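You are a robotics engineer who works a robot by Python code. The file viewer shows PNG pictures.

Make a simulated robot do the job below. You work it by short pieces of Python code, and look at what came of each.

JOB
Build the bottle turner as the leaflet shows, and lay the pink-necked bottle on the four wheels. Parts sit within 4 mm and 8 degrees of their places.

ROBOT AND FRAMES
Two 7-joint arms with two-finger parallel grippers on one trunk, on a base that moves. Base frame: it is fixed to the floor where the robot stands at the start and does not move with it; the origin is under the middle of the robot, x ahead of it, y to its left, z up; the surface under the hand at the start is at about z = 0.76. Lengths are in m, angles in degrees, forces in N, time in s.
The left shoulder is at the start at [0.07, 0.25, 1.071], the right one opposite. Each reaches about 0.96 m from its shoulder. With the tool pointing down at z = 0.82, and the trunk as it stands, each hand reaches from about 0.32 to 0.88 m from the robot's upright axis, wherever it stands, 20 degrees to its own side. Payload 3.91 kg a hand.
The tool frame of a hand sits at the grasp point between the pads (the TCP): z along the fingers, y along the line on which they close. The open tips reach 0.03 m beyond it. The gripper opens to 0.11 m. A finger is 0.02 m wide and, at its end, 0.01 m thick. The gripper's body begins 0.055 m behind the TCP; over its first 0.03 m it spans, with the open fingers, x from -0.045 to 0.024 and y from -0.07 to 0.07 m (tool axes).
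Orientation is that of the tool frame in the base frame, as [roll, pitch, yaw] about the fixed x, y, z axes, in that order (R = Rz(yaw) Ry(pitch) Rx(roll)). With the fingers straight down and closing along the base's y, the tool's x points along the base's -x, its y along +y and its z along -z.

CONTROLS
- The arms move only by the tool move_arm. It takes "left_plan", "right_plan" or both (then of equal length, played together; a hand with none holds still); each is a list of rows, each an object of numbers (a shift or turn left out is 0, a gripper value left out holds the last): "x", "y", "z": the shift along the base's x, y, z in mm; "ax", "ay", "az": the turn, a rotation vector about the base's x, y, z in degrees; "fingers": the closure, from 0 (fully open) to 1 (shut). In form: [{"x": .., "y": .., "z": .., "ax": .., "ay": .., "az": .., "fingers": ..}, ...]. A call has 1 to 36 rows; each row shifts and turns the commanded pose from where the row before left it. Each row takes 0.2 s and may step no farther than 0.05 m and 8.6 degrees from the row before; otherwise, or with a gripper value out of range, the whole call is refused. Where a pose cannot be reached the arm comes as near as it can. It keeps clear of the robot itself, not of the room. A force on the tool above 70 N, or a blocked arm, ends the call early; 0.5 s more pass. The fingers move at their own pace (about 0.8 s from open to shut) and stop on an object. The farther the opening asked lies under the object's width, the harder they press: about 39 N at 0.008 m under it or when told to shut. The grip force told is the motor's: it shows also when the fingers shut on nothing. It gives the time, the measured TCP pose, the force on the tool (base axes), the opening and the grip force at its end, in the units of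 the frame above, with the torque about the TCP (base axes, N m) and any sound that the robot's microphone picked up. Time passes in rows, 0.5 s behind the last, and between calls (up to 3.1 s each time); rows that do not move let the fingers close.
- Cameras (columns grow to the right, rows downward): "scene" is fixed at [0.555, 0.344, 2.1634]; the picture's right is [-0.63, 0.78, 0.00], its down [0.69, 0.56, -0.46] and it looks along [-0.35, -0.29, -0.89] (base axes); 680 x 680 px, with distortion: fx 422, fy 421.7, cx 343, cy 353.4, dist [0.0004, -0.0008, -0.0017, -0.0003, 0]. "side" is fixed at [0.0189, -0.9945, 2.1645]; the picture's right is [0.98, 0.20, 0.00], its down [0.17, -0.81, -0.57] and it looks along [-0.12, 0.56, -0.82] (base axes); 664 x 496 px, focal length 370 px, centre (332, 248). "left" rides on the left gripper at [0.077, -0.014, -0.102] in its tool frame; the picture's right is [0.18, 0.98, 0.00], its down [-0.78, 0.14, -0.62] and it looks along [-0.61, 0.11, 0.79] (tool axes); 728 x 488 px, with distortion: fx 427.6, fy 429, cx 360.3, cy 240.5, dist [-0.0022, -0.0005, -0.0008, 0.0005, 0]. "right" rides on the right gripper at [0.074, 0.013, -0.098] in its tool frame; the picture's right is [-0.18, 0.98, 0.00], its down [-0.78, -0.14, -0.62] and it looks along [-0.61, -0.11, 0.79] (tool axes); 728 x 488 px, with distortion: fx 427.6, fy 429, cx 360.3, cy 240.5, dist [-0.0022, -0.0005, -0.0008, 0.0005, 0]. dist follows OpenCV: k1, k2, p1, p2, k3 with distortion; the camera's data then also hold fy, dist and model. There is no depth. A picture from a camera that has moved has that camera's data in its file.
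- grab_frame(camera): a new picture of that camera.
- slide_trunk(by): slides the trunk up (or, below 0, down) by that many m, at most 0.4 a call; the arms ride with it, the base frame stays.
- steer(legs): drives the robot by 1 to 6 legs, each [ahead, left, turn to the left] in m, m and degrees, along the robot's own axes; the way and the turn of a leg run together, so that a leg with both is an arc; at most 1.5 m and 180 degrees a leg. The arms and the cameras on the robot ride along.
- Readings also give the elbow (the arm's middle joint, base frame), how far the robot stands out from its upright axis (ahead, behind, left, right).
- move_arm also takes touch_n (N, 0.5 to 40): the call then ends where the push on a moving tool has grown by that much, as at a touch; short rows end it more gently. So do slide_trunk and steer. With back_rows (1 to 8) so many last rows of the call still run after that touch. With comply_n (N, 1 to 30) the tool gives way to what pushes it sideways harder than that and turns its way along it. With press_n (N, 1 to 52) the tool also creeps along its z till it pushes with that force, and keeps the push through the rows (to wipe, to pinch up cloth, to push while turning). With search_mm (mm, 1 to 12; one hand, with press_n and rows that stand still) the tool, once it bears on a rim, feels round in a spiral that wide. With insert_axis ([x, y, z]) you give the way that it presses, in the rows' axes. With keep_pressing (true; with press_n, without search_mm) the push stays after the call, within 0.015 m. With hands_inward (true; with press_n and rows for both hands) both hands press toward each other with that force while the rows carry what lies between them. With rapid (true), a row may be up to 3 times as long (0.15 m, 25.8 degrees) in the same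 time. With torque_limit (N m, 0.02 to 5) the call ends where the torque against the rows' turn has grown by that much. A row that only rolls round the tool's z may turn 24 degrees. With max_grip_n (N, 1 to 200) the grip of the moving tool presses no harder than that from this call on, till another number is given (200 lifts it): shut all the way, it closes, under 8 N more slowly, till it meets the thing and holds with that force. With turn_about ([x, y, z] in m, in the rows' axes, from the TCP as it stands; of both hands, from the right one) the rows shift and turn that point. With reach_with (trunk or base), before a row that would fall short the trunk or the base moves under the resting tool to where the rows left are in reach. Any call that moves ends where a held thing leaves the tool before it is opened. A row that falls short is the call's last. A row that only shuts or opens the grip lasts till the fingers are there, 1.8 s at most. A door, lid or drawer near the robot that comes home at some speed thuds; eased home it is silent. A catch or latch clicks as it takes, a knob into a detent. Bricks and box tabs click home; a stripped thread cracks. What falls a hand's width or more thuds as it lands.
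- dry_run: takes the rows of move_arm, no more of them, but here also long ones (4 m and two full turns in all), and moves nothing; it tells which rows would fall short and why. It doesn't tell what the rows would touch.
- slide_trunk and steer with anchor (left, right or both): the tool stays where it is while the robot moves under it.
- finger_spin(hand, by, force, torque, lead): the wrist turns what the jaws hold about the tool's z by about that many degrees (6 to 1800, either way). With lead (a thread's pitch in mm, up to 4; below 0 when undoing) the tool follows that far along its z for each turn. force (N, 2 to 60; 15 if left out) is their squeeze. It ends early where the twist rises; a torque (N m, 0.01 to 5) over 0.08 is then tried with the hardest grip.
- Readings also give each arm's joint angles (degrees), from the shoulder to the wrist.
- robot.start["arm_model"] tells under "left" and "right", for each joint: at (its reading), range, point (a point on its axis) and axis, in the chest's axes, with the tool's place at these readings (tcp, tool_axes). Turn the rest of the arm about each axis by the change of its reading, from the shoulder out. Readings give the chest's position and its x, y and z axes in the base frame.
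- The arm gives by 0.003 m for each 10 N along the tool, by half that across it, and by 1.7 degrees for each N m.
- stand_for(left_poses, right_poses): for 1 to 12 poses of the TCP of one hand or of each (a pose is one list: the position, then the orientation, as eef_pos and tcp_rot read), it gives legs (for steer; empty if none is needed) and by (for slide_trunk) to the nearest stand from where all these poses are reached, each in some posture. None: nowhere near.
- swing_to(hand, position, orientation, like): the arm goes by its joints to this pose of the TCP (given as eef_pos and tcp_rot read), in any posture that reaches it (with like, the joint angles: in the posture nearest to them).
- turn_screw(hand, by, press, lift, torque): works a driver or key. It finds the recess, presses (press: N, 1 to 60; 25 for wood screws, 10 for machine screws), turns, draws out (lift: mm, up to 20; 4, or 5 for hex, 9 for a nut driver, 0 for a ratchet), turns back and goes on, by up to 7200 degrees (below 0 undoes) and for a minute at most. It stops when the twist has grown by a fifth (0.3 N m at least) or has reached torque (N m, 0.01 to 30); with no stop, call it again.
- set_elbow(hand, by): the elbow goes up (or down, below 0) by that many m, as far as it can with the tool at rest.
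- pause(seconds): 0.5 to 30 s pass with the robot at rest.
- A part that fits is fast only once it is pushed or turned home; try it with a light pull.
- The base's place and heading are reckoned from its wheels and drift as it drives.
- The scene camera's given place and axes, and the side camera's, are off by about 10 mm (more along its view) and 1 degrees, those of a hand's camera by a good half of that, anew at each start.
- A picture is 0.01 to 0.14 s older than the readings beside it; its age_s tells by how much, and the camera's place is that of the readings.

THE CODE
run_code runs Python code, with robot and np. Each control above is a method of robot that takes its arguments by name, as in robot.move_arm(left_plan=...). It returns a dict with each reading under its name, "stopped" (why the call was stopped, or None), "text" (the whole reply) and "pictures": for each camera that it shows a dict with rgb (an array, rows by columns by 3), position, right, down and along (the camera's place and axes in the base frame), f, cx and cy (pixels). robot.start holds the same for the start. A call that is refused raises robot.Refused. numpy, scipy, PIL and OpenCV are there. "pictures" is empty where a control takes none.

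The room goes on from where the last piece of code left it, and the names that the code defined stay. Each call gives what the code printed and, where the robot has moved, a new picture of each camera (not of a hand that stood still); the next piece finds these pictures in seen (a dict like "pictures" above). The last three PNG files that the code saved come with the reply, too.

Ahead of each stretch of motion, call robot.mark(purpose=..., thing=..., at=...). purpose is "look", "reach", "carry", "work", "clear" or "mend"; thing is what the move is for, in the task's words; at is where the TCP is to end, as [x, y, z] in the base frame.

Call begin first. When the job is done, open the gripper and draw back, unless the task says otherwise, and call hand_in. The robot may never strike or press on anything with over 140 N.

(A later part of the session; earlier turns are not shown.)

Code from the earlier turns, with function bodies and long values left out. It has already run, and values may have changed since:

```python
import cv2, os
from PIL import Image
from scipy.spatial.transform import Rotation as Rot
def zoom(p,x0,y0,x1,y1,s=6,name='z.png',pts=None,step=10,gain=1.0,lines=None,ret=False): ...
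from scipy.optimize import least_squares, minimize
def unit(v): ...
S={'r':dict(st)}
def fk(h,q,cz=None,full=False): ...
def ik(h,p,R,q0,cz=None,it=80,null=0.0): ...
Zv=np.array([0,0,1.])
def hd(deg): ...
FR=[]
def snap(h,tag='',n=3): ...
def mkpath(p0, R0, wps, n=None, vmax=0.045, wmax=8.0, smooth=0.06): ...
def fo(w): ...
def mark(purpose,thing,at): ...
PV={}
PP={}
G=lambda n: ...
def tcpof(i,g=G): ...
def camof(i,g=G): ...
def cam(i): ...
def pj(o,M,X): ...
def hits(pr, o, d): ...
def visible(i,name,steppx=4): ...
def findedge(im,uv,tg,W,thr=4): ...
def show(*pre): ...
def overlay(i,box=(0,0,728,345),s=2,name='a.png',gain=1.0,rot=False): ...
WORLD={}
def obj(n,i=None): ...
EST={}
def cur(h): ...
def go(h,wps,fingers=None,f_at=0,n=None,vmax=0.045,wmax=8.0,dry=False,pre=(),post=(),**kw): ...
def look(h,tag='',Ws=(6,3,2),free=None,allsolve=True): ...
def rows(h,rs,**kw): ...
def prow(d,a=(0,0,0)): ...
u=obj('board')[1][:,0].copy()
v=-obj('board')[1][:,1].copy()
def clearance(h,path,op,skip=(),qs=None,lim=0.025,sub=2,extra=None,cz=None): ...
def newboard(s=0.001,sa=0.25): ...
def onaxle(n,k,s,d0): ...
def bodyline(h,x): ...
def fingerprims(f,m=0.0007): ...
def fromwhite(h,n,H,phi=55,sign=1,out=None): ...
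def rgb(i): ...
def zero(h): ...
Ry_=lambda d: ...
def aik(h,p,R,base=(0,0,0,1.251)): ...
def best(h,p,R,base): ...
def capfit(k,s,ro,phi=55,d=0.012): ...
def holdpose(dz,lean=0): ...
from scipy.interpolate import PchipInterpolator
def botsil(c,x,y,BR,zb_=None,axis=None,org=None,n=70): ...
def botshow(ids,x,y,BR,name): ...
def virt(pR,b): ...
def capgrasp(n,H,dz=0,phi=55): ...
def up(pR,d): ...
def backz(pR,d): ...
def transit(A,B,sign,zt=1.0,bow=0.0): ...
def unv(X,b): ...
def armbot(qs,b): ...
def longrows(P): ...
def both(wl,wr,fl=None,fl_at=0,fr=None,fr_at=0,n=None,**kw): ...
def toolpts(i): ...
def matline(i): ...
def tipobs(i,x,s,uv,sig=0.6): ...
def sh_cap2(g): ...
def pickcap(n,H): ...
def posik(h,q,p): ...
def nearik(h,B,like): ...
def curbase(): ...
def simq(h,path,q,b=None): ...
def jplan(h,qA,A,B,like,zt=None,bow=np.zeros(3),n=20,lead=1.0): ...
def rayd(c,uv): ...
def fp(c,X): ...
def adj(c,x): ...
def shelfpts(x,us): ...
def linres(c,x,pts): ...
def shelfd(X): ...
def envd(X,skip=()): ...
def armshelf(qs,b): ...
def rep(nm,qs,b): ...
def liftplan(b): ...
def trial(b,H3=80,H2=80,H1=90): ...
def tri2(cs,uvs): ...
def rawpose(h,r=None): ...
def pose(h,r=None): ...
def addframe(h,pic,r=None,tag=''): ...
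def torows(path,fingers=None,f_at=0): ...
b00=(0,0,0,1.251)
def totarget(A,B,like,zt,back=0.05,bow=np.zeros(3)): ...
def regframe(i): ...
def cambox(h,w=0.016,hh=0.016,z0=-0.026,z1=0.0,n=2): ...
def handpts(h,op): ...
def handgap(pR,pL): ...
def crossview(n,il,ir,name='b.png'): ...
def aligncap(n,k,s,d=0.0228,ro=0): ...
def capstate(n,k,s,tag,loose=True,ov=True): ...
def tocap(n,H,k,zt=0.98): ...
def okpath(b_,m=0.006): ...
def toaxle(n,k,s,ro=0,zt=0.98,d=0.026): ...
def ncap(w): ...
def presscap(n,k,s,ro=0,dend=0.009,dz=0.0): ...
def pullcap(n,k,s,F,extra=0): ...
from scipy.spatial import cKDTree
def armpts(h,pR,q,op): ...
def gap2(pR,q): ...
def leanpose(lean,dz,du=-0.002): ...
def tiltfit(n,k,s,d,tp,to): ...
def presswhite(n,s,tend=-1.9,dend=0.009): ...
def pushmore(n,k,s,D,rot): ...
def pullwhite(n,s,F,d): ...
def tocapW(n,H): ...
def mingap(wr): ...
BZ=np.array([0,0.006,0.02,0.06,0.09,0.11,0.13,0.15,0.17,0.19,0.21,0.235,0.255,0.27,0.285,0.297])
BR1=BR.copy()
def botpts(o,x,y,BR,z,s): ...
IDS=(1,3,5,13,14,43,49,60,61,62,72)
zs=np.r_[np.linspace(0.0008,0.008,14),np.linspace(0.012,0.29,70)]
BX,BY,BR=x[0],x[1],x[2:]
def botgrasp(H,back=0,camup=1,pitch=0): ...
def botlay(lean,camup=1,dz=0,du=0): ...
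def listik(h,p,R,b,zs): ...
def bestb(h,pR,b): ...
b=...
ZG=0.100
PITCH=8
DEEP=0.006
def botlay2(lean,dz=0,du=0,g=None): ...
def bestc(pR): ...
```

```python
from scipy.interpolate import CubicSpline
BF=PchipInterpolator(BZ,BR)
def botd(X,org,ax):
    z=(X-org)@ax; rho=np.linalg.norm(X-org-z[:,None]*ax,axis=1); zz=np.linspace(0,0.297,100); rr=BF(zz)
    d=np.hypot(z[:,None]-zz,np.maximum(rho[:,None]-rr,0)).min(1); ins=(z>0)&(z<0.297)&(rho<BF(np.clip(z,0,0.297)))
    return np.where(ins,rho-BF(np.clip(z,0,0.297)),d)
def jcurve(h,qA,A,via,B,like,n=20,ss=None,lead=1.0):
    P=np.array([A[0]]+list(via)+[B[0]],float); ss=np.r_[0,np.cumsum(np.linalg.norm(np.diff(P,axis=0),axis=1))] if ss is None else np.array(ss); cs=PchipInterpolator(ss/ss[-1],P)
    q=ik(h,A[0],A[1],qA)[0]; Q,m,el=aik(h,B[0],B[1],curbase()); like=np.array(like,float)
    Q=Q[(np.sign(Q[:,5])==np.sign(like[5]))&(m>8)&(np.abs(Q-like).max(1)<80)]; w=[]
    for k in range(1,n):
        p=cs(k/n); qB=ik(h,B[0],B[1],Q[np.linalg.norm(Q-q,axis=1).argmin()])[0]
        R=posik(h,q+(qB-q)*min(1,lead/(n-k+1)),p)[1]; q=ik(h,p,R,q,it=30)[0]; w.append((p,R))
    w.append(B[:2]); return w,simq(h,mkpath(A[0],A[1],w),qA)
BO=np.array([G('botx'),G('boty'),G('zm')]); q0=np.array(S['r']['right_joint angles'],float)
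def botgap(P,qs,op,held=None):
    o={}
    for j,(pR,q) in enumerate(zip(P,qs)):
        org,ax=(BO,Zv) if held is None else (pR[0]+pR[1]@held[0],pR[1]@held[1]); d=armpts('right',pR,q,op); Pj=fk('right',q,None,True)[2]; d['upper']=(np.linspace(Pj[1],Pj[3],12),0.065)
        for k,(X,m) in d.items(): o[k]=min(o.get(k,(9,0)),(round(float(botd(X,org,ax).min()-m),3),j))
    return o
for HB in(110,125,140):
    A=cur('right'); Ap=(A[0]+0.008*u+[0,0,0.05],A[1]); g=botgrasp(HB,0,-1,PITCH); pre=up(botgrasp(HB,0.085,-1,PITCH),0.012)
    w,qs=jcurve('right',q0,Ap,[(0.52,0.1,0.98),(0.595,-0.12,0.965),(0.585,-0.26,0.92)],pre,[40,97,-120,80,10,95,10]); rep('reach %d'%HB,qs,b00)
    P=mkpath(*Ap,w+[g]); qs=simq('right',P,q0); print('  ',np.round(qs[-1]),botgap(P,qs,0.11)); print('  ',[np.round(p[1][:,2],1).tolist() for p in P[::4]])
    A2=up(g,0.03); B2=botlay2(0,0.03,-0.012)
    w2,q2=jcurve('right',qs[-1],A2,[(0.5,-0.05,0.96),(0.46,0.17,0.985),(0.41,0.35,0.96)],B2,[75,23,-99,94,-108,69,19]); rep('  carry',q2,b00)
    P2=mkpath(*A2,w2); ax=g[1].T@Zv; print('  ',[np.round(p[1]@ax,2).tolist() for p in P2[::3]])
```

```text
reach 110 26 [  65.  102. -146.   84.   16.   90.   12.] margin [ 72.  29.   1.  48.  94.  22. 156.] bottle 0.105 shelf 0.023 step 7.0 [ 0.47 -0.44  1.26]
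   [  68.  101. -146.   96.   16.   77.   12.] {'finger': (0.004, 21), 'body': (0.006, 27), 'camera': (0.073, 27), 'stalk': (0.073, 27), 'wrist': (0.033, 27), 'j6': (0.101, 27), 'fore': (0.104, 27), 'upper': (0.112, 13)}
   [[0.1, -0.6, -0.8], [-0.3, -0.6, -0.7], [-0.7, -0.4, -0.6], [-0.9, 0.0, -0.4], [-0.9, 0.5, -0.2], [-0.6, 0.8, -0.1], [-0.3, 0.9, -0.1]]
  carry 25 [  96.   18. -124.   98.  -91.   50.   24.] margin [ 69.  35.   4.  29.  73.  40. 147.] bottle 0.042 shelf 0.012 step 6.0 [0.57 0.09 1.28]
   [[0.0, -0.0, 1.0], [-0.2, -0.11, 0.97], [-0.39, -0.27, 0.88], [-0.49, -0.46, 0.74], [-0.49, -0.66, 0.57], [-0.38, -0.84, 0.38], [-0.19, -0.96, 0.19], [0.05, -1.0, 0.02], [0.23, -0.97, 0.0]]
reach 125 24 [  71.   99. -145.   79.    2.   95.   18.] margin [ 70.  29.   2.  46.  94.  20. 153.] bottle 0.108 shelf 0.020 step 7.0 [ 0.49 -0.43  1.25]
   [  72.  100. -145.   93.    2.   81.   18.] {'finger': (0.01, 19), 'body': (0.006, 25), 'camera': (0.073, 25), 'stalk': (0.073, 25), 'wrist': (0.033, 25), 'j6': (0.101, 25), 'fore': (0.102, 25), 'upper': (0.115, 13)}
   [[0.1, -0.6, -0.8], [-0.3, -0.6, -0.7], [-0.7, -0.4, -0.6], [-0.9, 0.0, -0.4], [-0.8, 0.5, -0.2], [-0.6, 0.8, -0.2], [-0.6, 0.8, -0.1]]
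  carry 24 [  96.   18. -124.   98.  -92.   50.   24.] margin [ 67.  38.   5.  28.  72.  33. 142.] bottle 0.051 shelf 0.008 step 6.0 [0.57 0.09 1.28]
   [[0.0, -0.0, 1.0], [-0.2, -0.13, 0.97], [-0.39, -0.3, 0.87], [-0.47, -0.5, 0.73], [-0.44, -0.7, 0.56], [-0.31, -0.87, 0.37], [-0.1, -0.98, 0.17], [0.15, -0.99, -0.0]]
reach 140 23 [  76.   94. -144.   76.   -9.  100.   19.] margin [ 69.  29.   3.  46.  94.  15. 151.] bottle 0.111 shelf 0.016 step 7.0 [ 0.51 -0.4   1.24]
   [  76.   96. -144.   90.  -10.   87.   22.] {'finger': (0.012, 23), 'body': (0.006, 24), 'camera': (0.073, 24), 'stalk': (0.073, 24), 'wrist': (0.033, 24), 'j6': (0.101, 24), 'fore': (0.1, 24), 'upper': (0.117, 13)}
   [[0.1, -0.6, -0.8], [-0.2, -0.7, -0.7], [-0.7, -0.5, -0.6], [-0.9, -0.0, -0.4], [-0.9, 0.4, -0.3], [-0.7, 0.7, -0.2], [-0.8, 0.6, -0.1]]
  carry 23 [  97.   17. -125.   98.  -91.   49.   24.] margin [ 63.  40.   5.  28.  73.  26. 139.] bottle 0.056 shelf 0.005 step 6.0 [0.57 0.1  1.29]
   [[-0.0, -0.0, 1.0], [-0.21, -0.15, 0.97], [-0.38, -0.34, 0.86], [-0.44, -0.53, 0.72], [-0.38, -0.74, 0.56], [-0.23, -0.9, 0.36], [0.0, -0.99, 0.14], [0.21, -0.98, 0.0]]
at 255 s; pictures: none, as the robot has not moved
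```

```python
HB=125; g=botgrasp(HB,0,-1,PITCH); pre=up(botgrasp(HB,0.085,-1,PITCH),0.008); HELD=(g[1].T@(BO-g[0]),g[1].T@Zv)
def elb(qs):
    E=np.array([fk('right',q,None,True)[2][3] for q in qs]); k=shelfd(E).argmin(); return 'elbow v %.3f z %.3f row %d'%(E[k]@v,E[k,2],k)
def lowered(q,dz):
    Q,m,el=aik('right',*fk('right',q),curbase()); z=fk('right',q,None,True)[2][3][2]+dz; c=np.abs(el[:,2]-z)*1000+np.abs(Q-q).max(1)*0.2+1e3*(np.abs(Q-q).max(1)>90); return ik('right',*fk('right',q),Q[c.argmin()])[0]
for de in(0,-0.05):
  qa=lowered(q0,de) if de else q0
  for lead in(0.8,1.0,1.3):
    A=cur('right'); Ap=(A[0]+0.008*u+[0,0,0.05],A[1])
    w,qs=jcurve('right',qa,Ap,[(0.43,0.24,0.925),(0.53,0.07,0.915),(0.60,-0.12,0.90),(0.59,-0.25,0.885)],pre,[40,97,-120,80,10,95,10],lead=lead); rep('%.2f %.1f reach'%(de,lead),qs,b00); print('     ',elb(qs))
    qg=simq('right',[g],qs[-1])[-1]
    w2,q2=jcurve('right',qg,up(g,0.03),[(0.5,-0.05,0.925),(0.46,0.15,0.96),(0.41,0.33,0.95)],botlay2(0,0.03,-0.012),[75,23,-99,94,-108,69,19],lead=lead+0.2); rep('     carry',q2,b00); print('     ',elb(q2))
```

```text
0.00 0.8 reach 24 [  65.   97. -142.   78.    5.   95.   15.] margin [ 74.  29.   5.  50.  94.  20. 155.] bottle 0.095 shelf 0.039 step 6.0 [ 0.5  -0.42  1.25]
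      elbow v 0.591 z 1.270 row 4
     carry 24 [  95.   18. -123.   98.  -92.   51.   24.] margin [ 70.  41.   9.  31.  72.  33. 146.] bottle 0.056 shelf 0.017 step 6.0 [0.57 0.09 1.27]
      elbow v 0.593 z 1.299 row 20
0.00 1.0 reach 24 [  63.   97. -140.   78.    5.   95.   15.] margin [ 75.  29.   7.  51.  94.  20. 155.] bottle 0.092 shelf 0.042 step 6.0 [ 0.5  -0.41  1.25]
      elbow v 0.591 z 1.267 row 4
     carry 25 [  92.   20. -118.   98.  -95.   55.   23.] margin [ 73.  42.  11.  28.  69.  33. 148.] bottle 0.055 shelf 0.027 step 6.0 [0.58 0.08 1.25]
      elbow v 0.596 z 1.282 row 21
0.00 1.3 reach 24 [  61.   96. -138.   78.    6.   95.   14.] margin [ 75.  29.   9.  53.  94.  20. 156.] bottle 0.086 shelf 0.046 step 5.0 [ 0.5  -0.41  1.25]
      elbow v 0.588 z 1.263 row 4
     carry 25 [  88.   22. -113.   98.  -98.   60.   23.] margin [ 77.  43.  13.  24.  66.  33. 149.] bottle 0.055 shelf 0.042 step 7.0 [0.58 0.07 1.23]
      elbow v 0.598 z 1.261 row 21
-0.05 0.8 reach 24 [  53.   95. -132.   78.    7.   95.   13.] margin [ 83.  34.  15.  49.  85.  12. 153.] bottle 0.079 shelf 0.080 step 7.0 [ 0.51 -0.41  1.25]
      elbow v 0.590 z 1.222 row 3
     carry 24 [  87.   22. -112.   98.  -99.   61.   22.] margin [ 80.  45.  19.  32.  65.  33. 150.] bottle 0.058 shelf 0.058 step 6.0 [0.58 0.07 1.22]
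      elbow v 0.598 z 1.242 row 20
-0.05 1.0 reach 23 [  50.   95. -130.   78.    7.   95.   13.] margin [ 83.  34.  17.  51.  85.  12. 153.] bottle 0.074 shelf 0.083 step 6.0 [ 0.51 -0.41  1.25]
      elbow v 0.590 z 1.218 row 3
     carry 25 [  84.   23. -107.   98. -102.   64.   22.] margin [ 83.  45.  21.  29.  62.  33. 150.] bottle 0.058 shelf 0.072 step 6.0 [0.59 0.06 1.2 ]
      elbow v 0.598 z 1.226 row 21
-0.05 1.3 reach 24 [  47.   95. -127.   78.    8.   95.   12.] margin [ 84.  34.  20.  53.  85.  13. 152.] bottle 0.068 shelf 0.087 step 5.0 [ 0.51 -0.41  1.25]
      elbow v 0.587 z 1.215 row 3
     carry 25 [  80.   24. -102.   98. -105.   68.   21.] margin [ 87.  46.  24.  25.  59.  33. 151.] bottle 0.058 shelf 0.091 step 7.0 [0.59 0.05 1.18]
      elbow v 0.596 z 1.206 row 21
at 255 s; pictures: none, as the robot has not moved
```

```python
mark('clear','cap',cur('right')[0])
rows('right',[{'fingers':fo(0.03)}]); EST.pop('right')
onaxle('c1','W',1,0.0127); S['held']=None; newboard(0.0005,0.15); PV[S['iW']+'4']=2.4
i=look('right','c1rel',Ws=(5,3,2),free=('onc1',S['iW'],S['B']),allsolve=False); show('onc1',S['iW'])
q0=np.array(S['r']['right_joint angles'],float); A=cur('right'); Ap=(A[0]+0.008*u+[0,0,0.052],A[1])
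w,qs=jcurve('right',q0,Ap,[(0.425,0.25,0.932),(0.53,0.07,0.92),(0.615,-0.12,0.905),(0.605,-0.255,0.89)],pre,[40,97,-120,80,10,95,10],lead=1.15); rep('reach',qs,b00)
wr=[Ap+(2.5,)]+w[:-2]+[w[-2]+(1.3,),w[-1]+(2,)]; n_=ncap(wr)
P=mkpath(*A,wr,n_); qs=simq('right',P,q0); print(botgap(P,qs,0.11))
b1=clearance('right',P[:5],0.03,skip=('c1',),qs=qs[:5]); b2=clearance('right',P[4:]+[g],0.11,skip=('_bottle',),qs=qs[4:]+[qs[-1]],lim=0.04)
EST.pop('left',None); L0=cur('left'); LV=leanpose(18,0.05+0.009,0.055); wl=[up(L0,0.022)+(2,),LV]
pl=mkpath(*L0,wl,n_); print(robot.dry_run(left_plan=torows(pl),right_plan=torows(P))['text'], mingap(wr))
```

```text
t 255.2 stopped None chest [0.0013, 0.0021, 1.2482] {'left_mean force': [-1.65, 0.75, 23.15], 'left_still pressing with': 22, 'right_mean force': [-0.07, -1.56, 0.04], "right joints allow a turn about the tool's z of": [160.0, -190.0]}
  right [0.3969, 0.3048, 0.8549] [180.0, 38.0, 103.7] F [0.2, 0.2, -0.1] T [-0.02, 0.01, 0.0] op 0.0299 gf 0.0 q [89.4, 5.1, -128.1, 83.4, -73.1, 88.3, 16.2] el [0.5148, 0.165, 1.2321]
frame 93 right c1rel
n 350 median|r| 0.162
tcp est [0.4006 0.3001 0.8546] [179.941   38.0958 103.0334]
f93_0=-0.0002(0.0005)  f93_1=0.0004(0.0005)  f93_2=0.0002(0.0002)  f93_3=-0.0424(0.0764)  f93_4=-0.1109(0.0665)  f93_5=0.1017(0.0863)
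onc1=0.0128(0.0002)
iW34_0=-0.0000(0.0002)  iW34_1=0.0001(0.0002)  iW34_2=0.0003(0.0003)  iW34_3=-0.0002(0.1358)  iW34_4=2.3489(0.1797)  iW34_5=0.0361(0.0788)
reach 24 [  63.   96. -140.   78.    5.   95.   15.] margin [ 74.  29.   7.  51.  94.  20. 156.] bottle 0.091 shelf 0.041 step 6.0 [ 0.5  -0.41  1.25]
{'finger': (0.021, 22), 'body': (0.09, 21), 'camera': (0.158, 27), 'stalk': (0.158, 27), 'wrist': (0.118, 27), 'j6': (0.186, 27), 'fore': (0.125, 19), 'upper': (0.098, 17)}
clearance: finger/w1 5@0.0, finger/w3 5@0.0, finger/c2 9@1.0, finger/white 11@0.5
clearance: camera/table 8@24.0, camera/mat 16@24.0, stalk/table 19@24.0, finger/white 20@1.0, finger/w3 27@0.0, stalk/mat 27@24.0, finger/c2 35@0.0
(np.float64(0.03), 'finger', 'camera')
every row is in reach 0.03
at 255 s; pictures: scene, right, side
```

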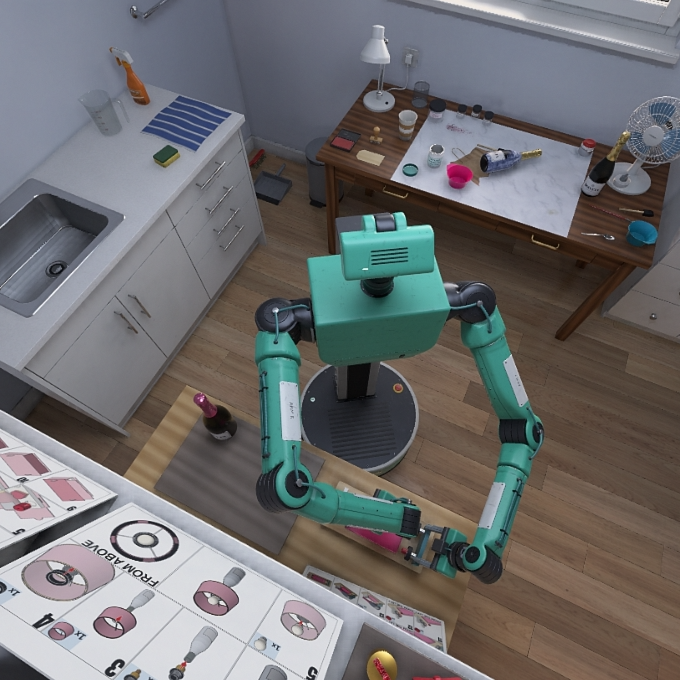

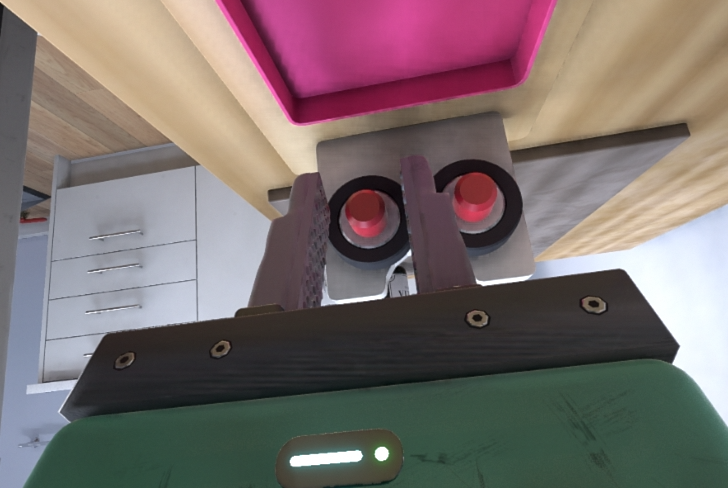

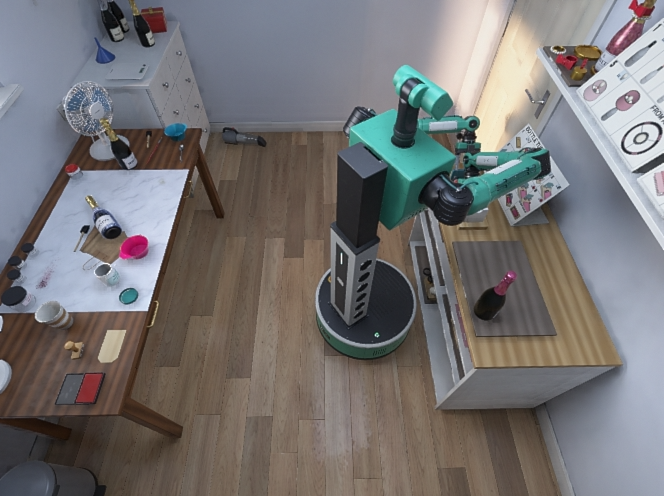

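```python
mark('reach','pink-necked bottle',g[0])
both(wl,wr,fr=0.0,fr_at=8,n=n_)
newboard(0.0005,0.15); PV[S['iT']+'4']=2.4
il=look('left','view',Ws=(8,5,3,2),free=(S['B'],S['iT'],S['iW']),allsolve=False); show(S['iT'],S['B']); overlay(il,name='b.png')
ir=look('right','prebot',Ws=(3,),allsolve=False) if False else snap('right','prebot'); regframe(ir)
botshow((ir,ir),G('botx'),G('boty'),BR,'a.png')
```

```text
t 261.6 stopped None chest [0.0039, 0.0014, 1.2528] {"left joints allow a turn about the tool's z of": [90.0, -260.0], "right joints allow a turn about the tool's z of": [160.0, -190.0]}
  left [0.3557, 0.5539, 0.9462] [-179.8, 17.7, 104.1] F [0.3, -0.1, 0.0] T [0.01, -0.02, -0.01] op 0.0796 gf 0.2 q [58.8, 23.4, -56.1, 77.2, 74.9, -98.1, -78.6] el [-0.0227, 0.557, 1.0691]
  right [0.5332, -0.2819, 0.88] [178.3, 81.8, -55.8] F [-0.4, 0.3, 0.4] T [-0.01, 0.03, -0.01] op 0.1097 gf 0.0 q [55.7, 95.2, -133.5, 78.4, 5.9, 94.8, 13.9] el [0.5067, -0.4054, 1.2539]
  left off target mm [ 1.3 -5.  -9.9]
  right off target mm [1.5 0.1 0.4]
frame 94 left view
n 247 median|r| 0.172
tcp est [0.3626 0.55   0.9464] [-179.861    17.4788  103.2834]
f94_0=0.0002(0.0005)  f94_1=-0.0001(0.0005)  f94_2=0.0001(0.0003)  f94_3=0.1460(0.0582)  f94_4=0.0094(0.0881)  f94_5=-0.0230(0.0924)
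iT35_0=0.0001(0.0002)  iT35_1=0.0002(0.0002)  iT35_2=-0.0002(0.0001)  iT35_3=0.0331(0.1610)  iT35_4=3.0603(0.1330)  iT35_5=0.0038(0.0897)
B35_x=0.4058(0.0004)  B35_y=0.3688(0.0004)  B35_yaw=103.4746(0.0975)
frame 95 right prebot
at 262 s; pictures: scene, right, left, side, b.png, a.png
```

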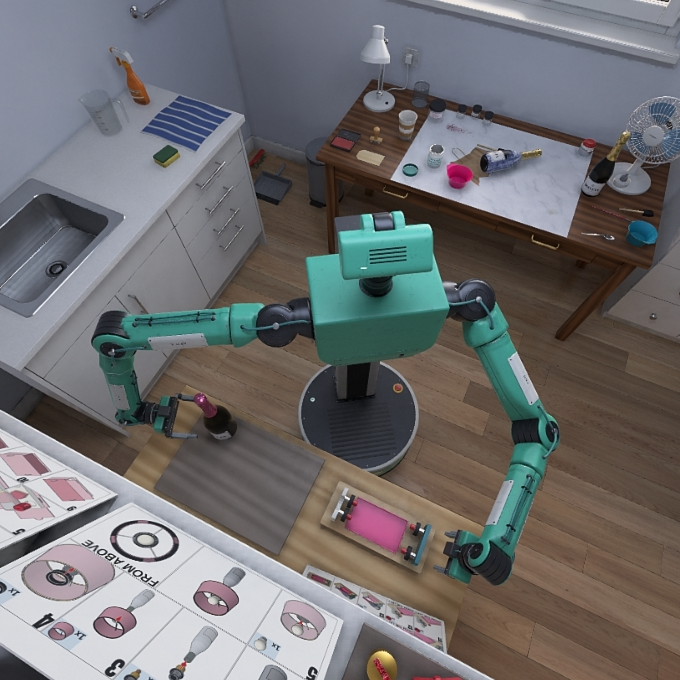

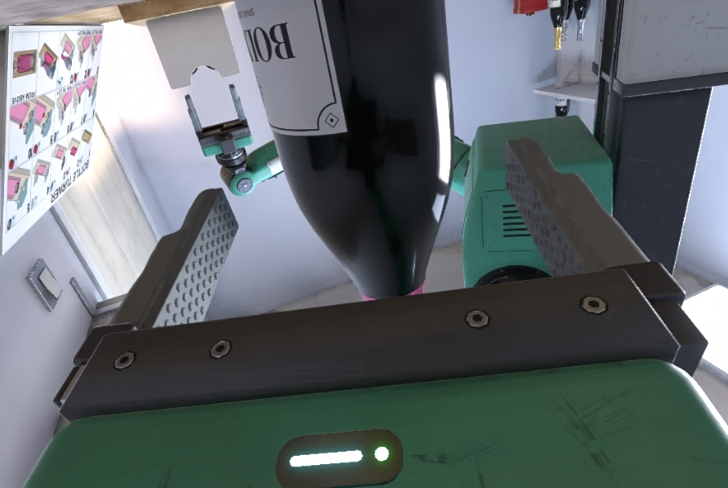

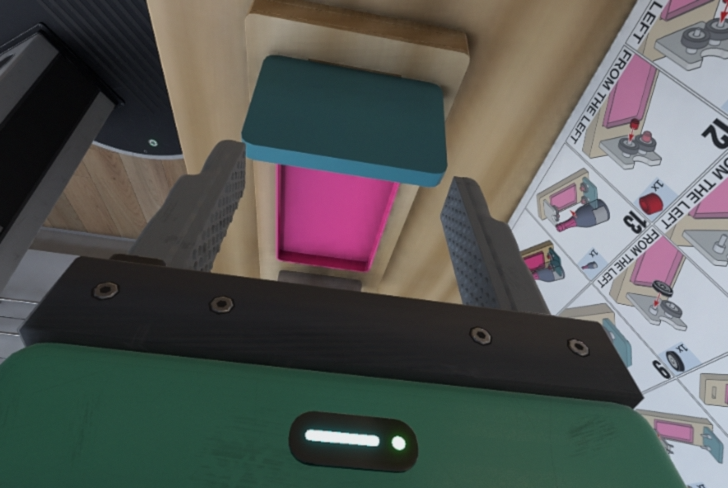

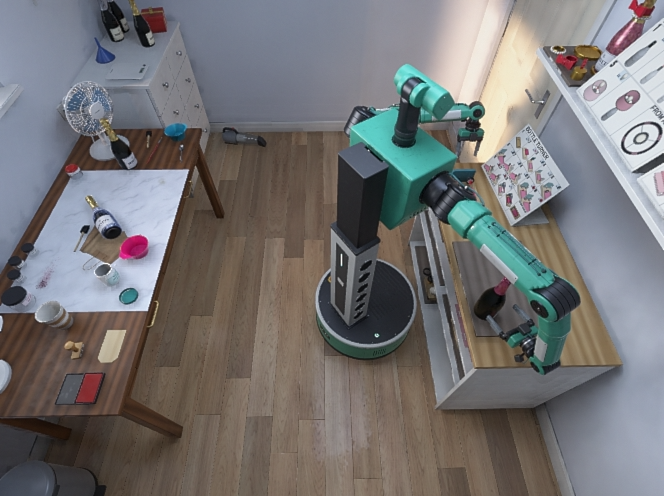

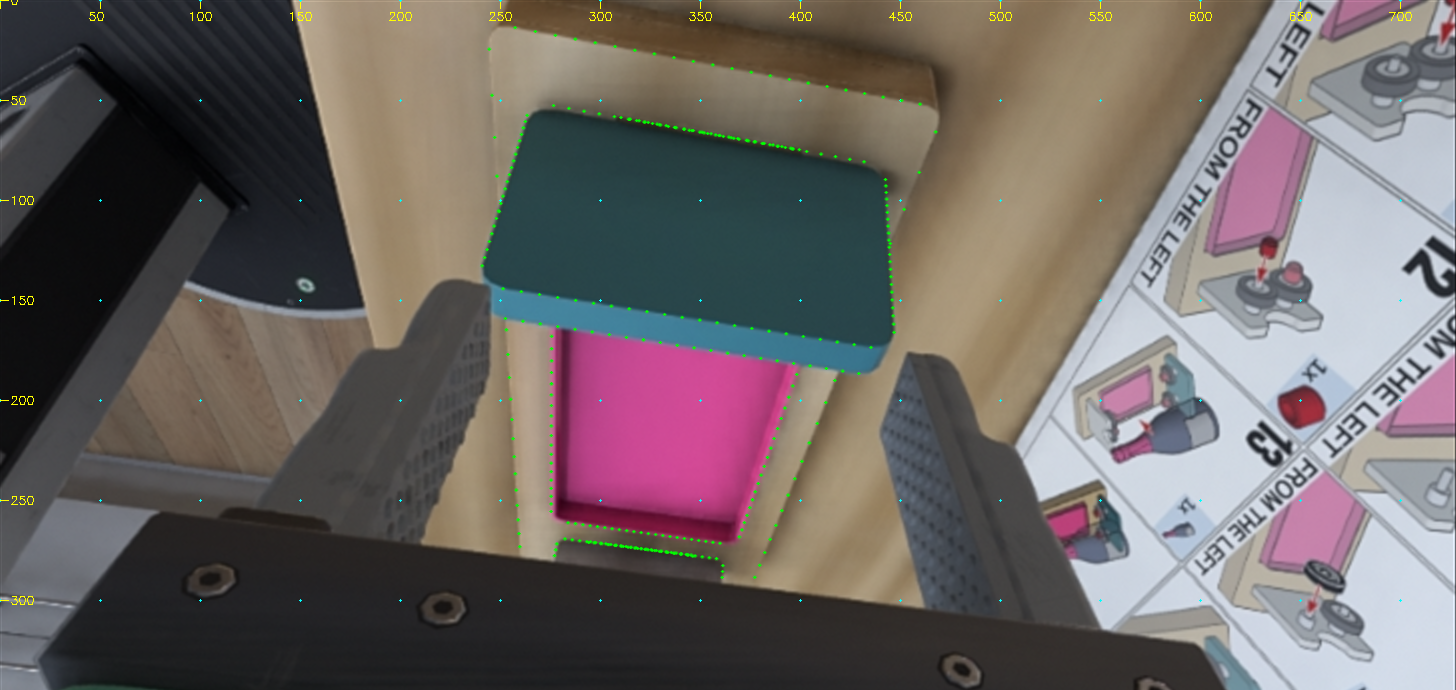

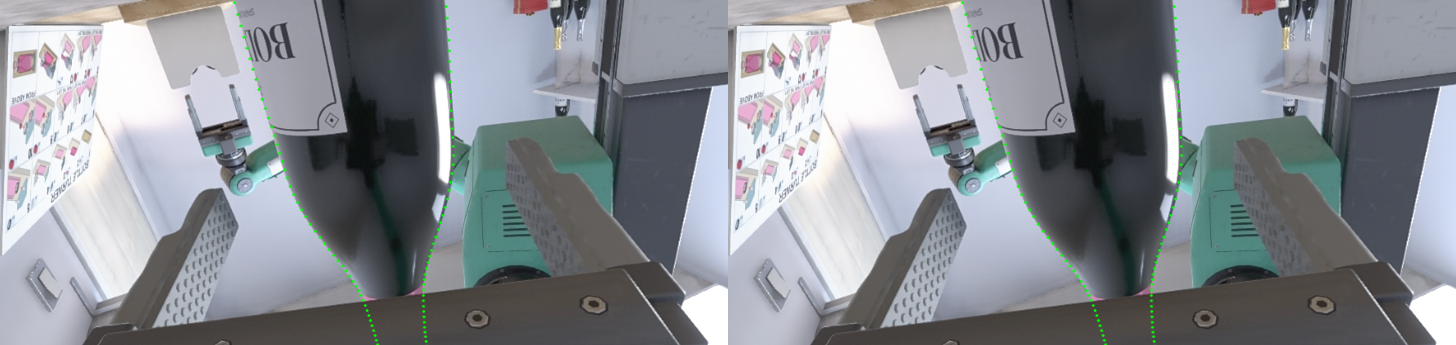

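```python
def botobs(i,x,y,BRx,W):
    o,M=camof(i); f=FR[i]; t2,R2=tcpof(i); ob=[]
    for s in(-1,1):
        X,ok=botpts(o,x,y,BRx,zs,s); uv=pj(o,M,X); nn=X-[x,y,0]; nn[:,2]=0; nn/=np.linalg.norm(nn,axis=1,keepdims=True); nn[:,2]=-PchipInterpolator(BZ,BRx)(zs,1)
        tg=pj(o,M,X+0.001*np.cross(nn,X-o))-uv; tg/=np.linalg.norm(tg,axis=1,keepdims=True)+1e-12
        ok&=((X-o)@M[2]>0.03)&(uv[:,0]>6)&(uv[:,0]<720)&(uv[:,1]>6)&(uv[:,1]<bodyline(f['h'],uv[:,0])-12)
        for pr in fingerprims(f,0.003): ok&=~hits(pr,R2.T@(o-t2),(X-o)@R2)
        Y=X[:,None]+np.linspace(0.04,0.9,60)[None,:,None]*(o-X)[:,None]; zz=Y[...,2]-G('zm')
        ok&=~((zz<0.3)&(np.hypot(Y[...,0]-x,Y[...,1]-y)<np.interp(zz,BZ,BRx)-0.0004)).any(1)
        if ok.sum()<2: continue
        k,pt,nr,w=findedge(f['im'],uv[ok],tg[ok],W,4); ob.append((i,o,M,zs[ok][k],s,pt[k],nr[k],w[k]))
    return ob
x=np.r_[BX,BY,BR,0,0]
for W in(4,2,2):
    ob=sum([botobs(i,x[0]+(i==95)*x[-2],x[1]+(i==95)*x[-1],x[2:-2],W) for i in IDS+(95,)],[])
    def res(p): return np.r_[np.concatenate([((pj(o,M,botpts(o,p[0]+(i==95)*p[-2],p[1]+(i==95)*p[-1],p[2:-2],z,s)[0])-pt)*nr).sum(1)*w*(1+(i==95)) for i,o,M,z,s,pt,nr,w in ob if len(z)]),(p[2:-2]-BR1)/0.003,p[-2:]/0.001]
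    s_=least_squares(res,x,loss='soft_l1',f_scale=0.7,x_scale=0.001); x=s_.x
print(np.round(x*1000,1)); BX,BY,BR=x[0],x[1],x[2:-2]; BF=PchipInterpolator(BZ,BR); PV['botx'],PV['boty']=BX,BY; PP['botx']=(BX,1e-4); PP['boty']=(BY,1e-4); BO=np.array([BX,BY,G('zm')])
p,R=tcpof(95); EST['right']=(p-[x[-2],x[-1],0],R); print(cur('right')[0],pre[0],Rot.from_matrix(R@pre[1].T).as_rotvec(degrees=True))
z=np.linspace(0,0.297,300); r_=BF(z); print('solid com',(z*r_**2).sum()/(r_**2).sum(),np.round(BF([0.08,0.09,0.1,0.11,0.12,0.13])*1000,1))
```

```text
[ 482.9 -224.3   36.7   41.5   43.6   43.5   43.    42.5   38.9   31.9   24.6   19.2   17.    15.8   16.2   17.5   17.2   13.     0.3   -0.6]
[ 0.5295 -0.289   0.8795] [ 0.5283 -0.289   0.8796] [-0.2867  0.0687  0.1147]
solid com 0.09505698157965851 [43.2 43.  42.8 42.5 41.2 38.9]
at 262 s; pictures: none, as the robot has not moved
```

```python
g=botgrasp(HB,0,-1,PITCH)
go('right',[g],vmax=0.022)
ia=snap('right','botin'); regframe(ia)
if S['r']['stopped'] is None and np.linalg.norm(S['r']['right_ft_force'])<3:
    rows('right',[{'fingers':1.0}])
    ib=snap('right','botgrip'); regframe(ib); p,R=tcpof(ib); HELD=(R.T@(BO-p),R.T@Zv); print('held',HELD)
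    mark('carry','pink-necked bottle',botlay2(0,g=g)[0])
    rows('right',[prow([0,0,d_]) for d_ in(3,4,5,6,5)]+[{},{}])
    ic=snap('right','botlift'); regframe(ic); print(S['r']['right_mean force'])
    Image.fromarray(np.hstack([rgb(ib),rgb(ic)])).save('a.png')
```

```text
t 263.3 stopped None chest [0.0039, 0.0016, 1.2533] {"right joints allow a turn about the tool's z of": [160.0, -190.0]}
  right [0.4812, -0.2129, 0.8728] [-179.5, 82.0, -53.5] F [-0.5, 0.5, -0.1] T [0.0, 0.0, 0.0] op 0.1097 gf 0.1 q [48.3, 95.7, -125.2, 92.8, 6.2, 81.4, 13.2] el [0.5091, -0.4045, 1.2609]
  off target mm [-0.9  0.1  1.2] deg [ 0.04 -0.06  0.28]
frame 96 right botin
t 264.3 stopped None chest [0.0042, 0.0018, 1.2533] {'left_mean force': [-0.18, -0.18, -0.01], 'right_mean force': [2.17, 0.99, 0.04], "right joints allow a turn about the tool's z of": [160.0, -190.0]}
  right [0.4819, -0.2142, 0.8726] [179.9, 82.0, -54.3] F [3.0, 0.3, 0.3] T [-0.02, -0.04, 0.04] op 0.0867 gf 38.9 q [48.3, 95.7, -125.1, 92.7, 6.2, 81.5, 13.3] el [0.5091, -0.4045, 1.2609]
frame 97 right botgrip
held (array([ 0.0993, -0.0008,  0.0086]), array([-0.9902, -0.0001, -0.1398]))
t 266.2 stopped None chest [0.0047, -0.0002, 1.2525] {'left_mean force': [-0.07, -0.03, -0.01], 'right_mean force': [0.05, 0.25, -12.88], "right joints allow a turn about the tool's z of": [160.0, -200.0]}
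  right [0.4807, -0.2137, 0.8944] [179.1, 82.3, -55.0] F [0.0, 0.3, -13.6] T [0.05, 0.07, 0.03] op 0.0867 gf 39.1 q [48.5, 99.4, -122.5, 95.7, 3.9, 81.4, 16.3] el [0.4962, -0.4184, 1.2773]
frame 98 right botlift
[0.05, 0.25, -12.88]
at 266 s; pictures: scene, right, side, a.png
```

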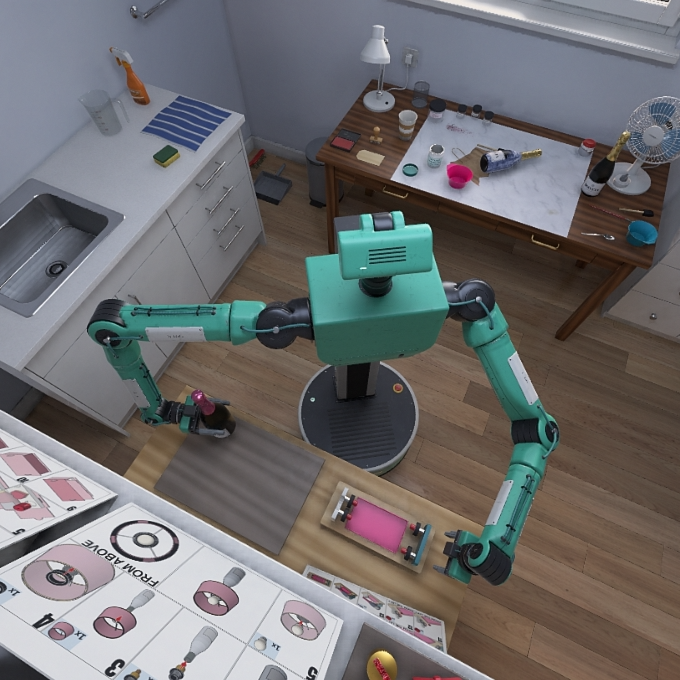

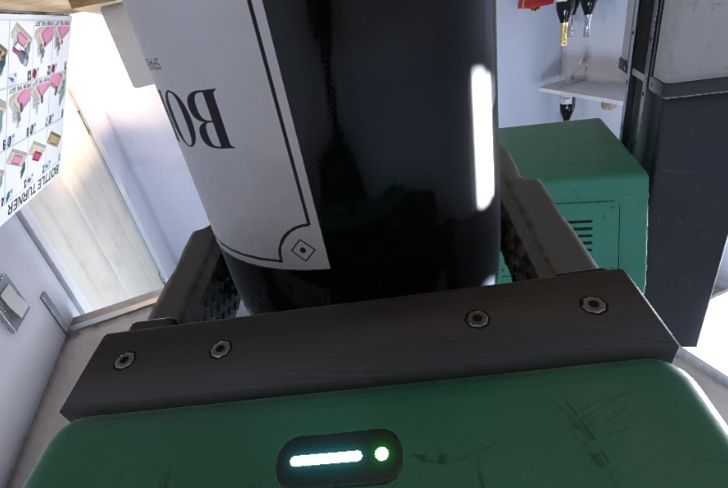

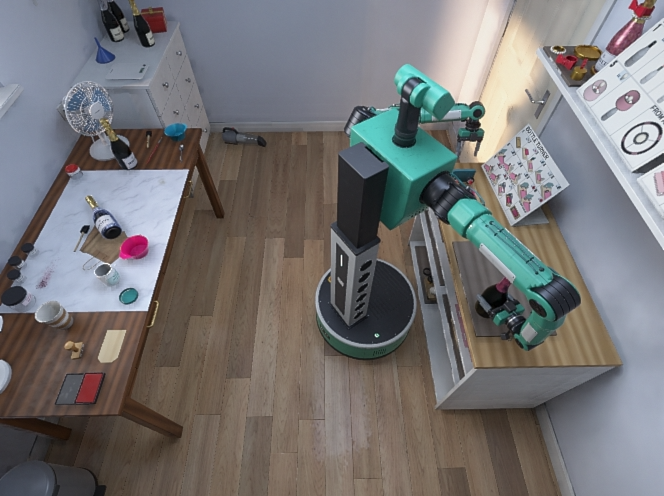

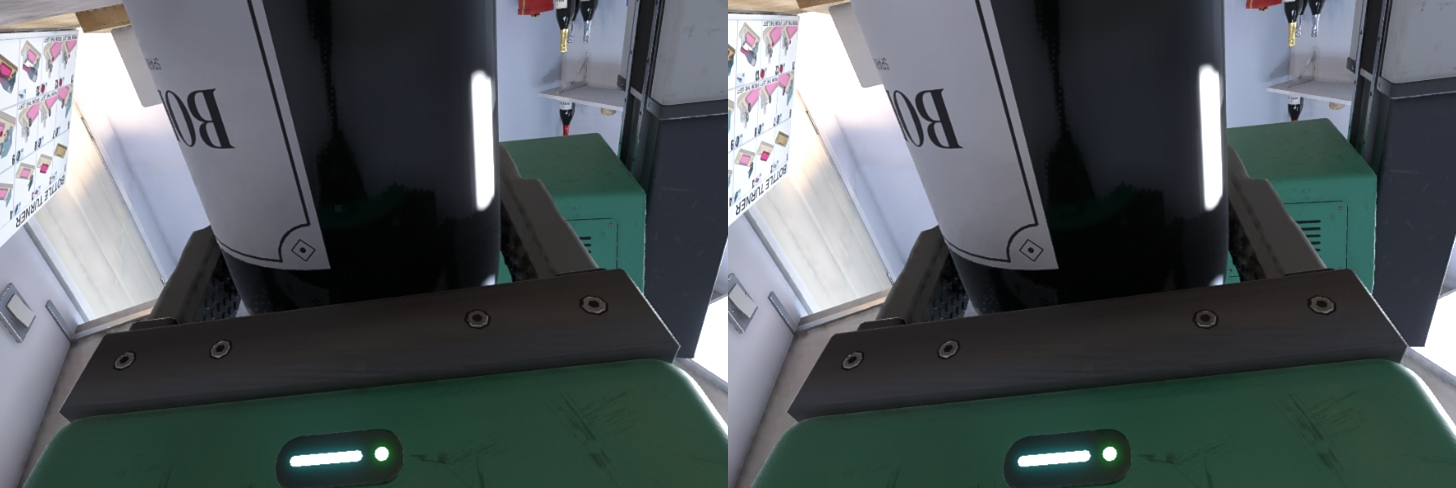

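```python
HELD=(HELD[0]*[1,0,1],unit(HELD[1]*[1,0,1]))
def laypose(dz=0,du=0,lean=0,pitch=0,dv=0):
    t,ax=HELD; zt=unit(np.array([0,0,1.])-ax*ax[2]); tb,Rb=obj('board'); ub=Rb[:,0]; vb=-Rb[:,1]
    an=unit(-ub+Zv*np.tan(np.radians(pitch))); z=-Zv*np.cos(np.radians(lean))+vb*np.sin(np.radians(lean)); z=unit(z-an*(an@z))
    R=np.c_[an,z,np.cross(an,z)]@np.c_[ax,zt,np.cross(ax,zt)].T
    return tb+ub*(G('sT')-G('pt')/2+du)+dv*vb+[0,0,0.0845+dz]-R@t,R
def botcloud():
    t,ax=HELD; e1=np.array([0,1.,0]); e2=np.cross(ax,e1); z=np.r_[0,0.003,np.linspace(0.006,0.297,60)]; th=np.arange(24)*np.pi/12
    return {'part':((t+z[:,None,None]*ax+BF(z)[:,None,None]*(np.cos(th)[:,None]*e1+np.sin(th)[:,None]*e2)).reshape(-1,3),0)}
q0=np.array(S['r']['right_joint angles'],float); EST.pop('right',None); A=cur('right'); B2=laypose(0.022,-0.012,8,1.0)
w2,q2=jcurve('right',q0,A,[(0.495,-0.06,0.905),(0.47,0.06,0.955),(0.445,0.17,0.975),(0.41,0.33,0.945)],B2,[75,23,-99,94,-108,69,19],lead=1.7); rep('carry',q2,b00); print(elb(q2))
P2=[A]+w2; q2=simq('right',P2,q0); print(botgap(P2,q2,0.0867,HELD))
for j,(p,R) in enumerate(P2):
    X=botcloud()['part'][0]@R.T+p; clearance if False else None; d=envd(X,('_bottle',)); k=min(d,key=lambda k:d[k].min()); print(j,np.round(p,3),np.round(R@HELD[1],2),k,round(d[k].min(),3),np.round(q2[j]))
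b_=clearance('right',P2,0.0867,skip=('_bottle',),qs=q2,lim=0.05,extra=botcloud())
LP=armpts('left',pose('left'),np.array(S['r']['left_joint angles']),0.08); LT_={k:(cKDTree(X),m) for k,(X,m) in LP.items()}; print(min(gap2(p,q) for p,q in zip(P2+[laypose(0,0.003,8)],q2+[q2[-1]])))
```

```text
carry 27 [  78.   22. -102.   99. -115.   73.   26.] margin [ 88.  45.  24.  18.  49.  34. 146.] bottle 0.060 shelf 0.088 step 7.0 [0.58 0.06 1.17]
elbow v 0.590 z 1.212 row 21
{'finger': (0.001, 0), 'body': (0.006, 0), 'camera': (0.074, 0), 'stalk': (0.073, 0), 'wrist': (0.033, 0), 'j6': (0.101, 0), 'fore': (0.103, 0), 'upper': (0.13, 3)}
0 [ 0.478 -0.22   0.894] [ 0.01 -0.    1.  ] mat 0.022 [  48.  100. -123.   96.    5.   81.   16.]
1 [ 0.485 -0.186  0.895] [-0.1  -0.07  0.99] mat 0.019 [  52.   98. -118.   97.   -5.   80.   17.]
2 [ 0.49  -0.153  0.896] [-0.2  -0.16  0.97] mat 0.019 [  55.   95. -114.   99.  -14.   79.   18.]
3 [ 0.493 -0.121  0.899] [-0.29 -0.25  0.92] mat 0.021 [  58.   93. -111.  101.  -23.   78.   18.]
4 [ 0.495 -0.089  0.902] [-0.35 -0.36  0.87] mat 0.026 [  61.   90. -108.  103.  -32.   77.   19.]
5 [ 0.495 -0.058  0.905] [-0.39 -0.47  0.79] mat 0.034 [  64.   87. -105.  106.  -40.   76.   20.]
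6 [ 0.492 -0.028  0.914] [-0.41 -0.59  0.7 ] mat 0.049 [  67.   84. -103.  110.  -49.   75.   21.]
7 [0.485 0.002 0.929] [-0.4  -0.7   0.59] mat 0.071 [  71.   82. -101.  114.  -56.   75.   22.]
8 [0.477 0.031 0.944] [-0.35 -0.81  0.47] mat 0.095 [ 74.  79. -99. 119. -64.  74.  23.]
9 [0.47  0.061 0.955] [-0.29 -0.89  0.36] white 0.097 [ 76.  75. -98. 122. -71.  74.  23.]
10 [0.463 0.092 0.963] [-0.2  -0.94  0.26] white 0.073 [ 78.  71. -97. 124. -78.  74.  24.]
11 [0.456 0.124 0.97 ] [-0.11 -0.98  0.17] white 0.058 [ 80.  66. -96. 126. -84.  74.  24.]
12 [0.448 0.155 0.974] [-0.02 -0.99  0.1 ] white 0.057 [ 81.  61. -96. 126. -90.  74.  25.]
13 [0.441 0.187 0.975] [ 0.06 -1.    0.05] white 0.063 [ 82.  56. -96. 126. -95.  74.  25.]
14 [0.433 0.22  0.972] [ 0.13 -0.99  0.01] white 0.063 [  82.   50.  -97.  124. -100.   74.   25.]
15 [0.426 0.253 0.966] [ 0.19 -0.98 -0.01] white 0.059 [  82.   45.  -97.  121. -104.   74.   25.]
16 [0.419 0.285 0.959] [ 0.23 -0.97 -0.03] white 0.055 [  82.   40.  -98.  118. -108.   74.   25.]
17 [0.413 0.315 0.95 ] [ 0.26 -0.97 -0.03] white 0.055 [  82.   35.  -99.  115. -111.   74.   25.]
18 [0.408 0.341 0.939] [ 0.27 -0.96 -0.03] white 0.052 [  81.   31. -100.  111. -113.   74.   25.]
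19 [0.405 0.365 0.917] [ 0.27 -0.96 -0.01] white 0.034 [  80.   27. -101.  105. -115.   74.   25.]
20 [0.402 0.387 0.889] [ 0.23 -0.97  0.02] white 0.01 [  78.   22. -101.   99. -115.   73.   25.]
clearance: part/teal 8@20.0, part/white 10@20.0, part/mat 19@1.5, part/w1 21@20.0, part/w3 21@20.0, part/w2 22@20.0, part/w4 22@20.0, part/table 24@1.5, camera/mat 27@0.5, camera/table 30@0.0, part/c1 31@20.0, part/c2 32@20.0, part/c4 33@20.0, part/c3 33@20.0, stalk/mat 38@0.5, stalk/table 41@0.0
(np.float64(0.03), 'body', 'camera')
at 266 s; pictures: none, as the robot has not moved
```

```python
def labelpts(i0):
    gr=cv2.cvtColor(rgb(i0),cv2.COLOR_RGB2GRAY); m=np.zeros(gr.shape,np.uint8); cv2.fillPoly(m,[np.array([[170,70],[275,70],[338,276],[240,268],[195,160]])],1)
    return gr,cv2.goodFeaturesToTrack(gr,30,0.12,5,mask=m,blockSize=5)
GR0,LP0=labelpts(ib)
def slip(i):
    nz=lambda a:np.clip(128+50*(a-cv2.GaussianBlur(a,(0,0),5))/(np.sqrt(cv2.GaussianBlur((a-cv2.GaussianBlur(a,(0,0),5))**2,(0,0),7))+2),0,255).astype(np.uint8)
    gr=cv2.cvtColor(rgb(i),cv2.COLOR_RGB2GRAY); p1,st_,er=cv2.calcOpticalFlowPyrLK(nz(GR0.astype(np.float32)),nz(gr.astype(np.float32)),LP0,None,winSize=(17,17),maxLevel=2); d=(p1-LP0)[:,0]; top=LP0[:,0,1]<180
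    print('label shift px: letters',np.round(np.median(d[top],0),2),'corner',np.round(np.median(d[~top],0),2)); return np.abs(np.median(d,0)).max()
def comx():
    r=S['r']; p,R=pose('right'); F=np.array([0,0,-12.9]); T=np.array(r['right_torque']); t,ax=R@HELD[0],R@HELD[1]; a_=np.cross(ax,F); zc=a_@(T-np.cross(t,F))/(a_@a_); print('centre of mass from bottom',round(zc,4)); return zc
go('right',w2[:6],vmax=0.03,wmax=6.5)
i=snap('right','bothalf'); regframe(i); sl=slip(i); zc=comx()
```

```text
t 269.4 stopped None chest [0.0047, 0.0018, 1.2522] {"right joints allow a turn about the tool's z of": [150.0, -190.0]}
  right [0.4939, -0.0212, 0.9159] [-137.5, 38.6, 48.2] F [0.9, 0.1, -13.2] T [-0.03, 0.07, 0.03] op 0.0867 gf 39.1 q [62.8, 84.2, -97.5, 109.9, -49.2, 75.8, 21.3] el [0.5603, -0.3445, 1.2235]
  off target mm [ 1.7 -0.2  1.6] deg [ 0.2   0.04 -0.11]
frame 99 right bothalf
label shift px: letters [ 0.12 -0.02] corner [ 0.08 -0.07]
centre of mass from bottom 0.096
at 269 s; pictures: scene, right, side
```

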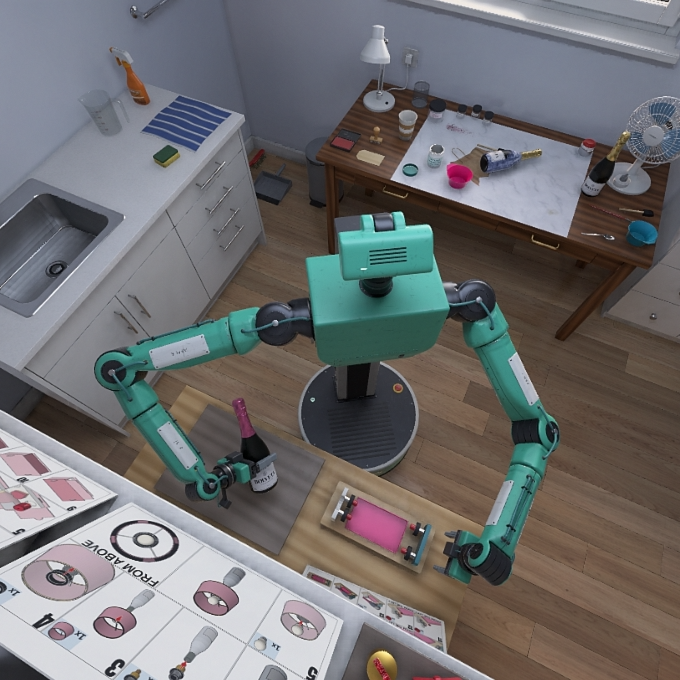

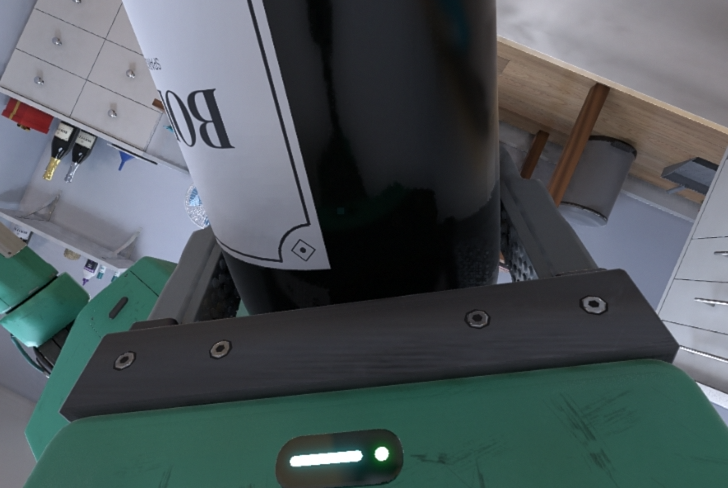

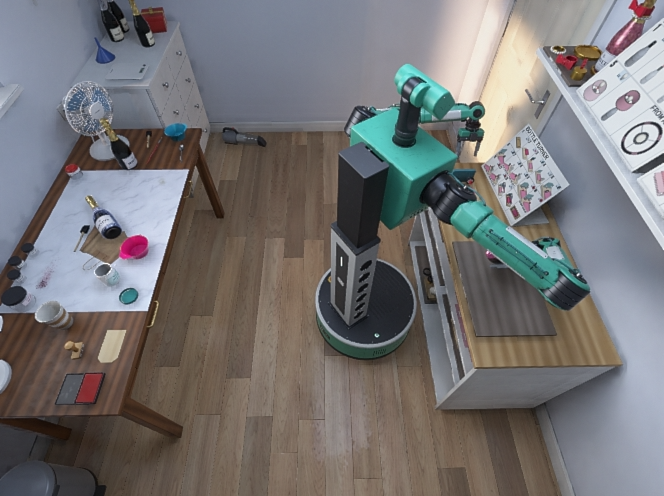

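```python
wr=w2[6:-2]+[w2[-2]+(1.3,),w2[-1]+(2,)]
go('right',wr,vmax=0.032,wmax=6.5)
S['skip']=('tray',); WORLD.pop('_bottle',None)
ir=snap('right','bothover'); regframe(ir); sl=slip(ir); zc=comx()
il=snap('left','bothover'); regframe(il)
def botlines(c,org,ax,pf):
    return [pf(X[(X-np.array(c['position']))@np.array(c['along'])>0.02]) for X in botsil(c,0,0,BR,axis=ax,org=org)]
def showbot(il,ir,org=None,ax=None):
    p,R=tcpof(ir); org=p+R@HELD[0] if org is None else org; ax=R@HELD[1] if ax is None else ax; o,M=camof(il)
    pts=np.vstack(botlines(cam(il),org,ax,lambda X:pj(o,M,X))+[visible(il,'teal',6)[1],visible(il,'board',6)[1]])
    zoom(FR[il],200,0,520,310,4,'a.png',pts=pts,step=40,gain=1.6)
    tb,Rb=obj('board'); e=Rb.T@(org-tb)-[G('sT')-G('pt')/2,0,0.0845]; e2=Rb.T@(org+0.235*ax-tb)-[G('sT')-G('pt')/2-0.235,0,0.0845]; print('bottom (u,near,up) mm',np.round(e*1e3,1),'neck',np.round(e2*1e3,1))
showbot(il,ir); overlay(ir,name='b.png',gain=1.4)
```

```text
t 274.8 stopped None chest [0.0052, 0.0041, 1.2515] {"right joints allow a turn about the tool's z of": [180.0, -200.0]}
  right [0.3978, 0.3918, 0.8897] [172.2, -7.0, 105.5] F [0.3, -0.2, -13.1] T [-0.07, -0.03, 0.02] op 0.0867 gf 38.7 q [76.8, 22.6, -99.8, 100.0, -115.6, 74.4, 25.1] el [0.579, 0.061, 1.1631]
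  off target mm [ 0.7 -0.2  0.8] deg [-0.02  0.26  0.21]
frame 100 right bothover
label shift px: letters [0.16 0.  ] corner [ 0.08 -0.08]
centre of mass from bottom 0.0938
frame 101 left bothover
bottom (u,near,up) mm [-12.1  -0.1  22.5] neck [-12.   -1.3  26.4]
at 275 s; pictures: scene, right, side, a.png, b.png
```

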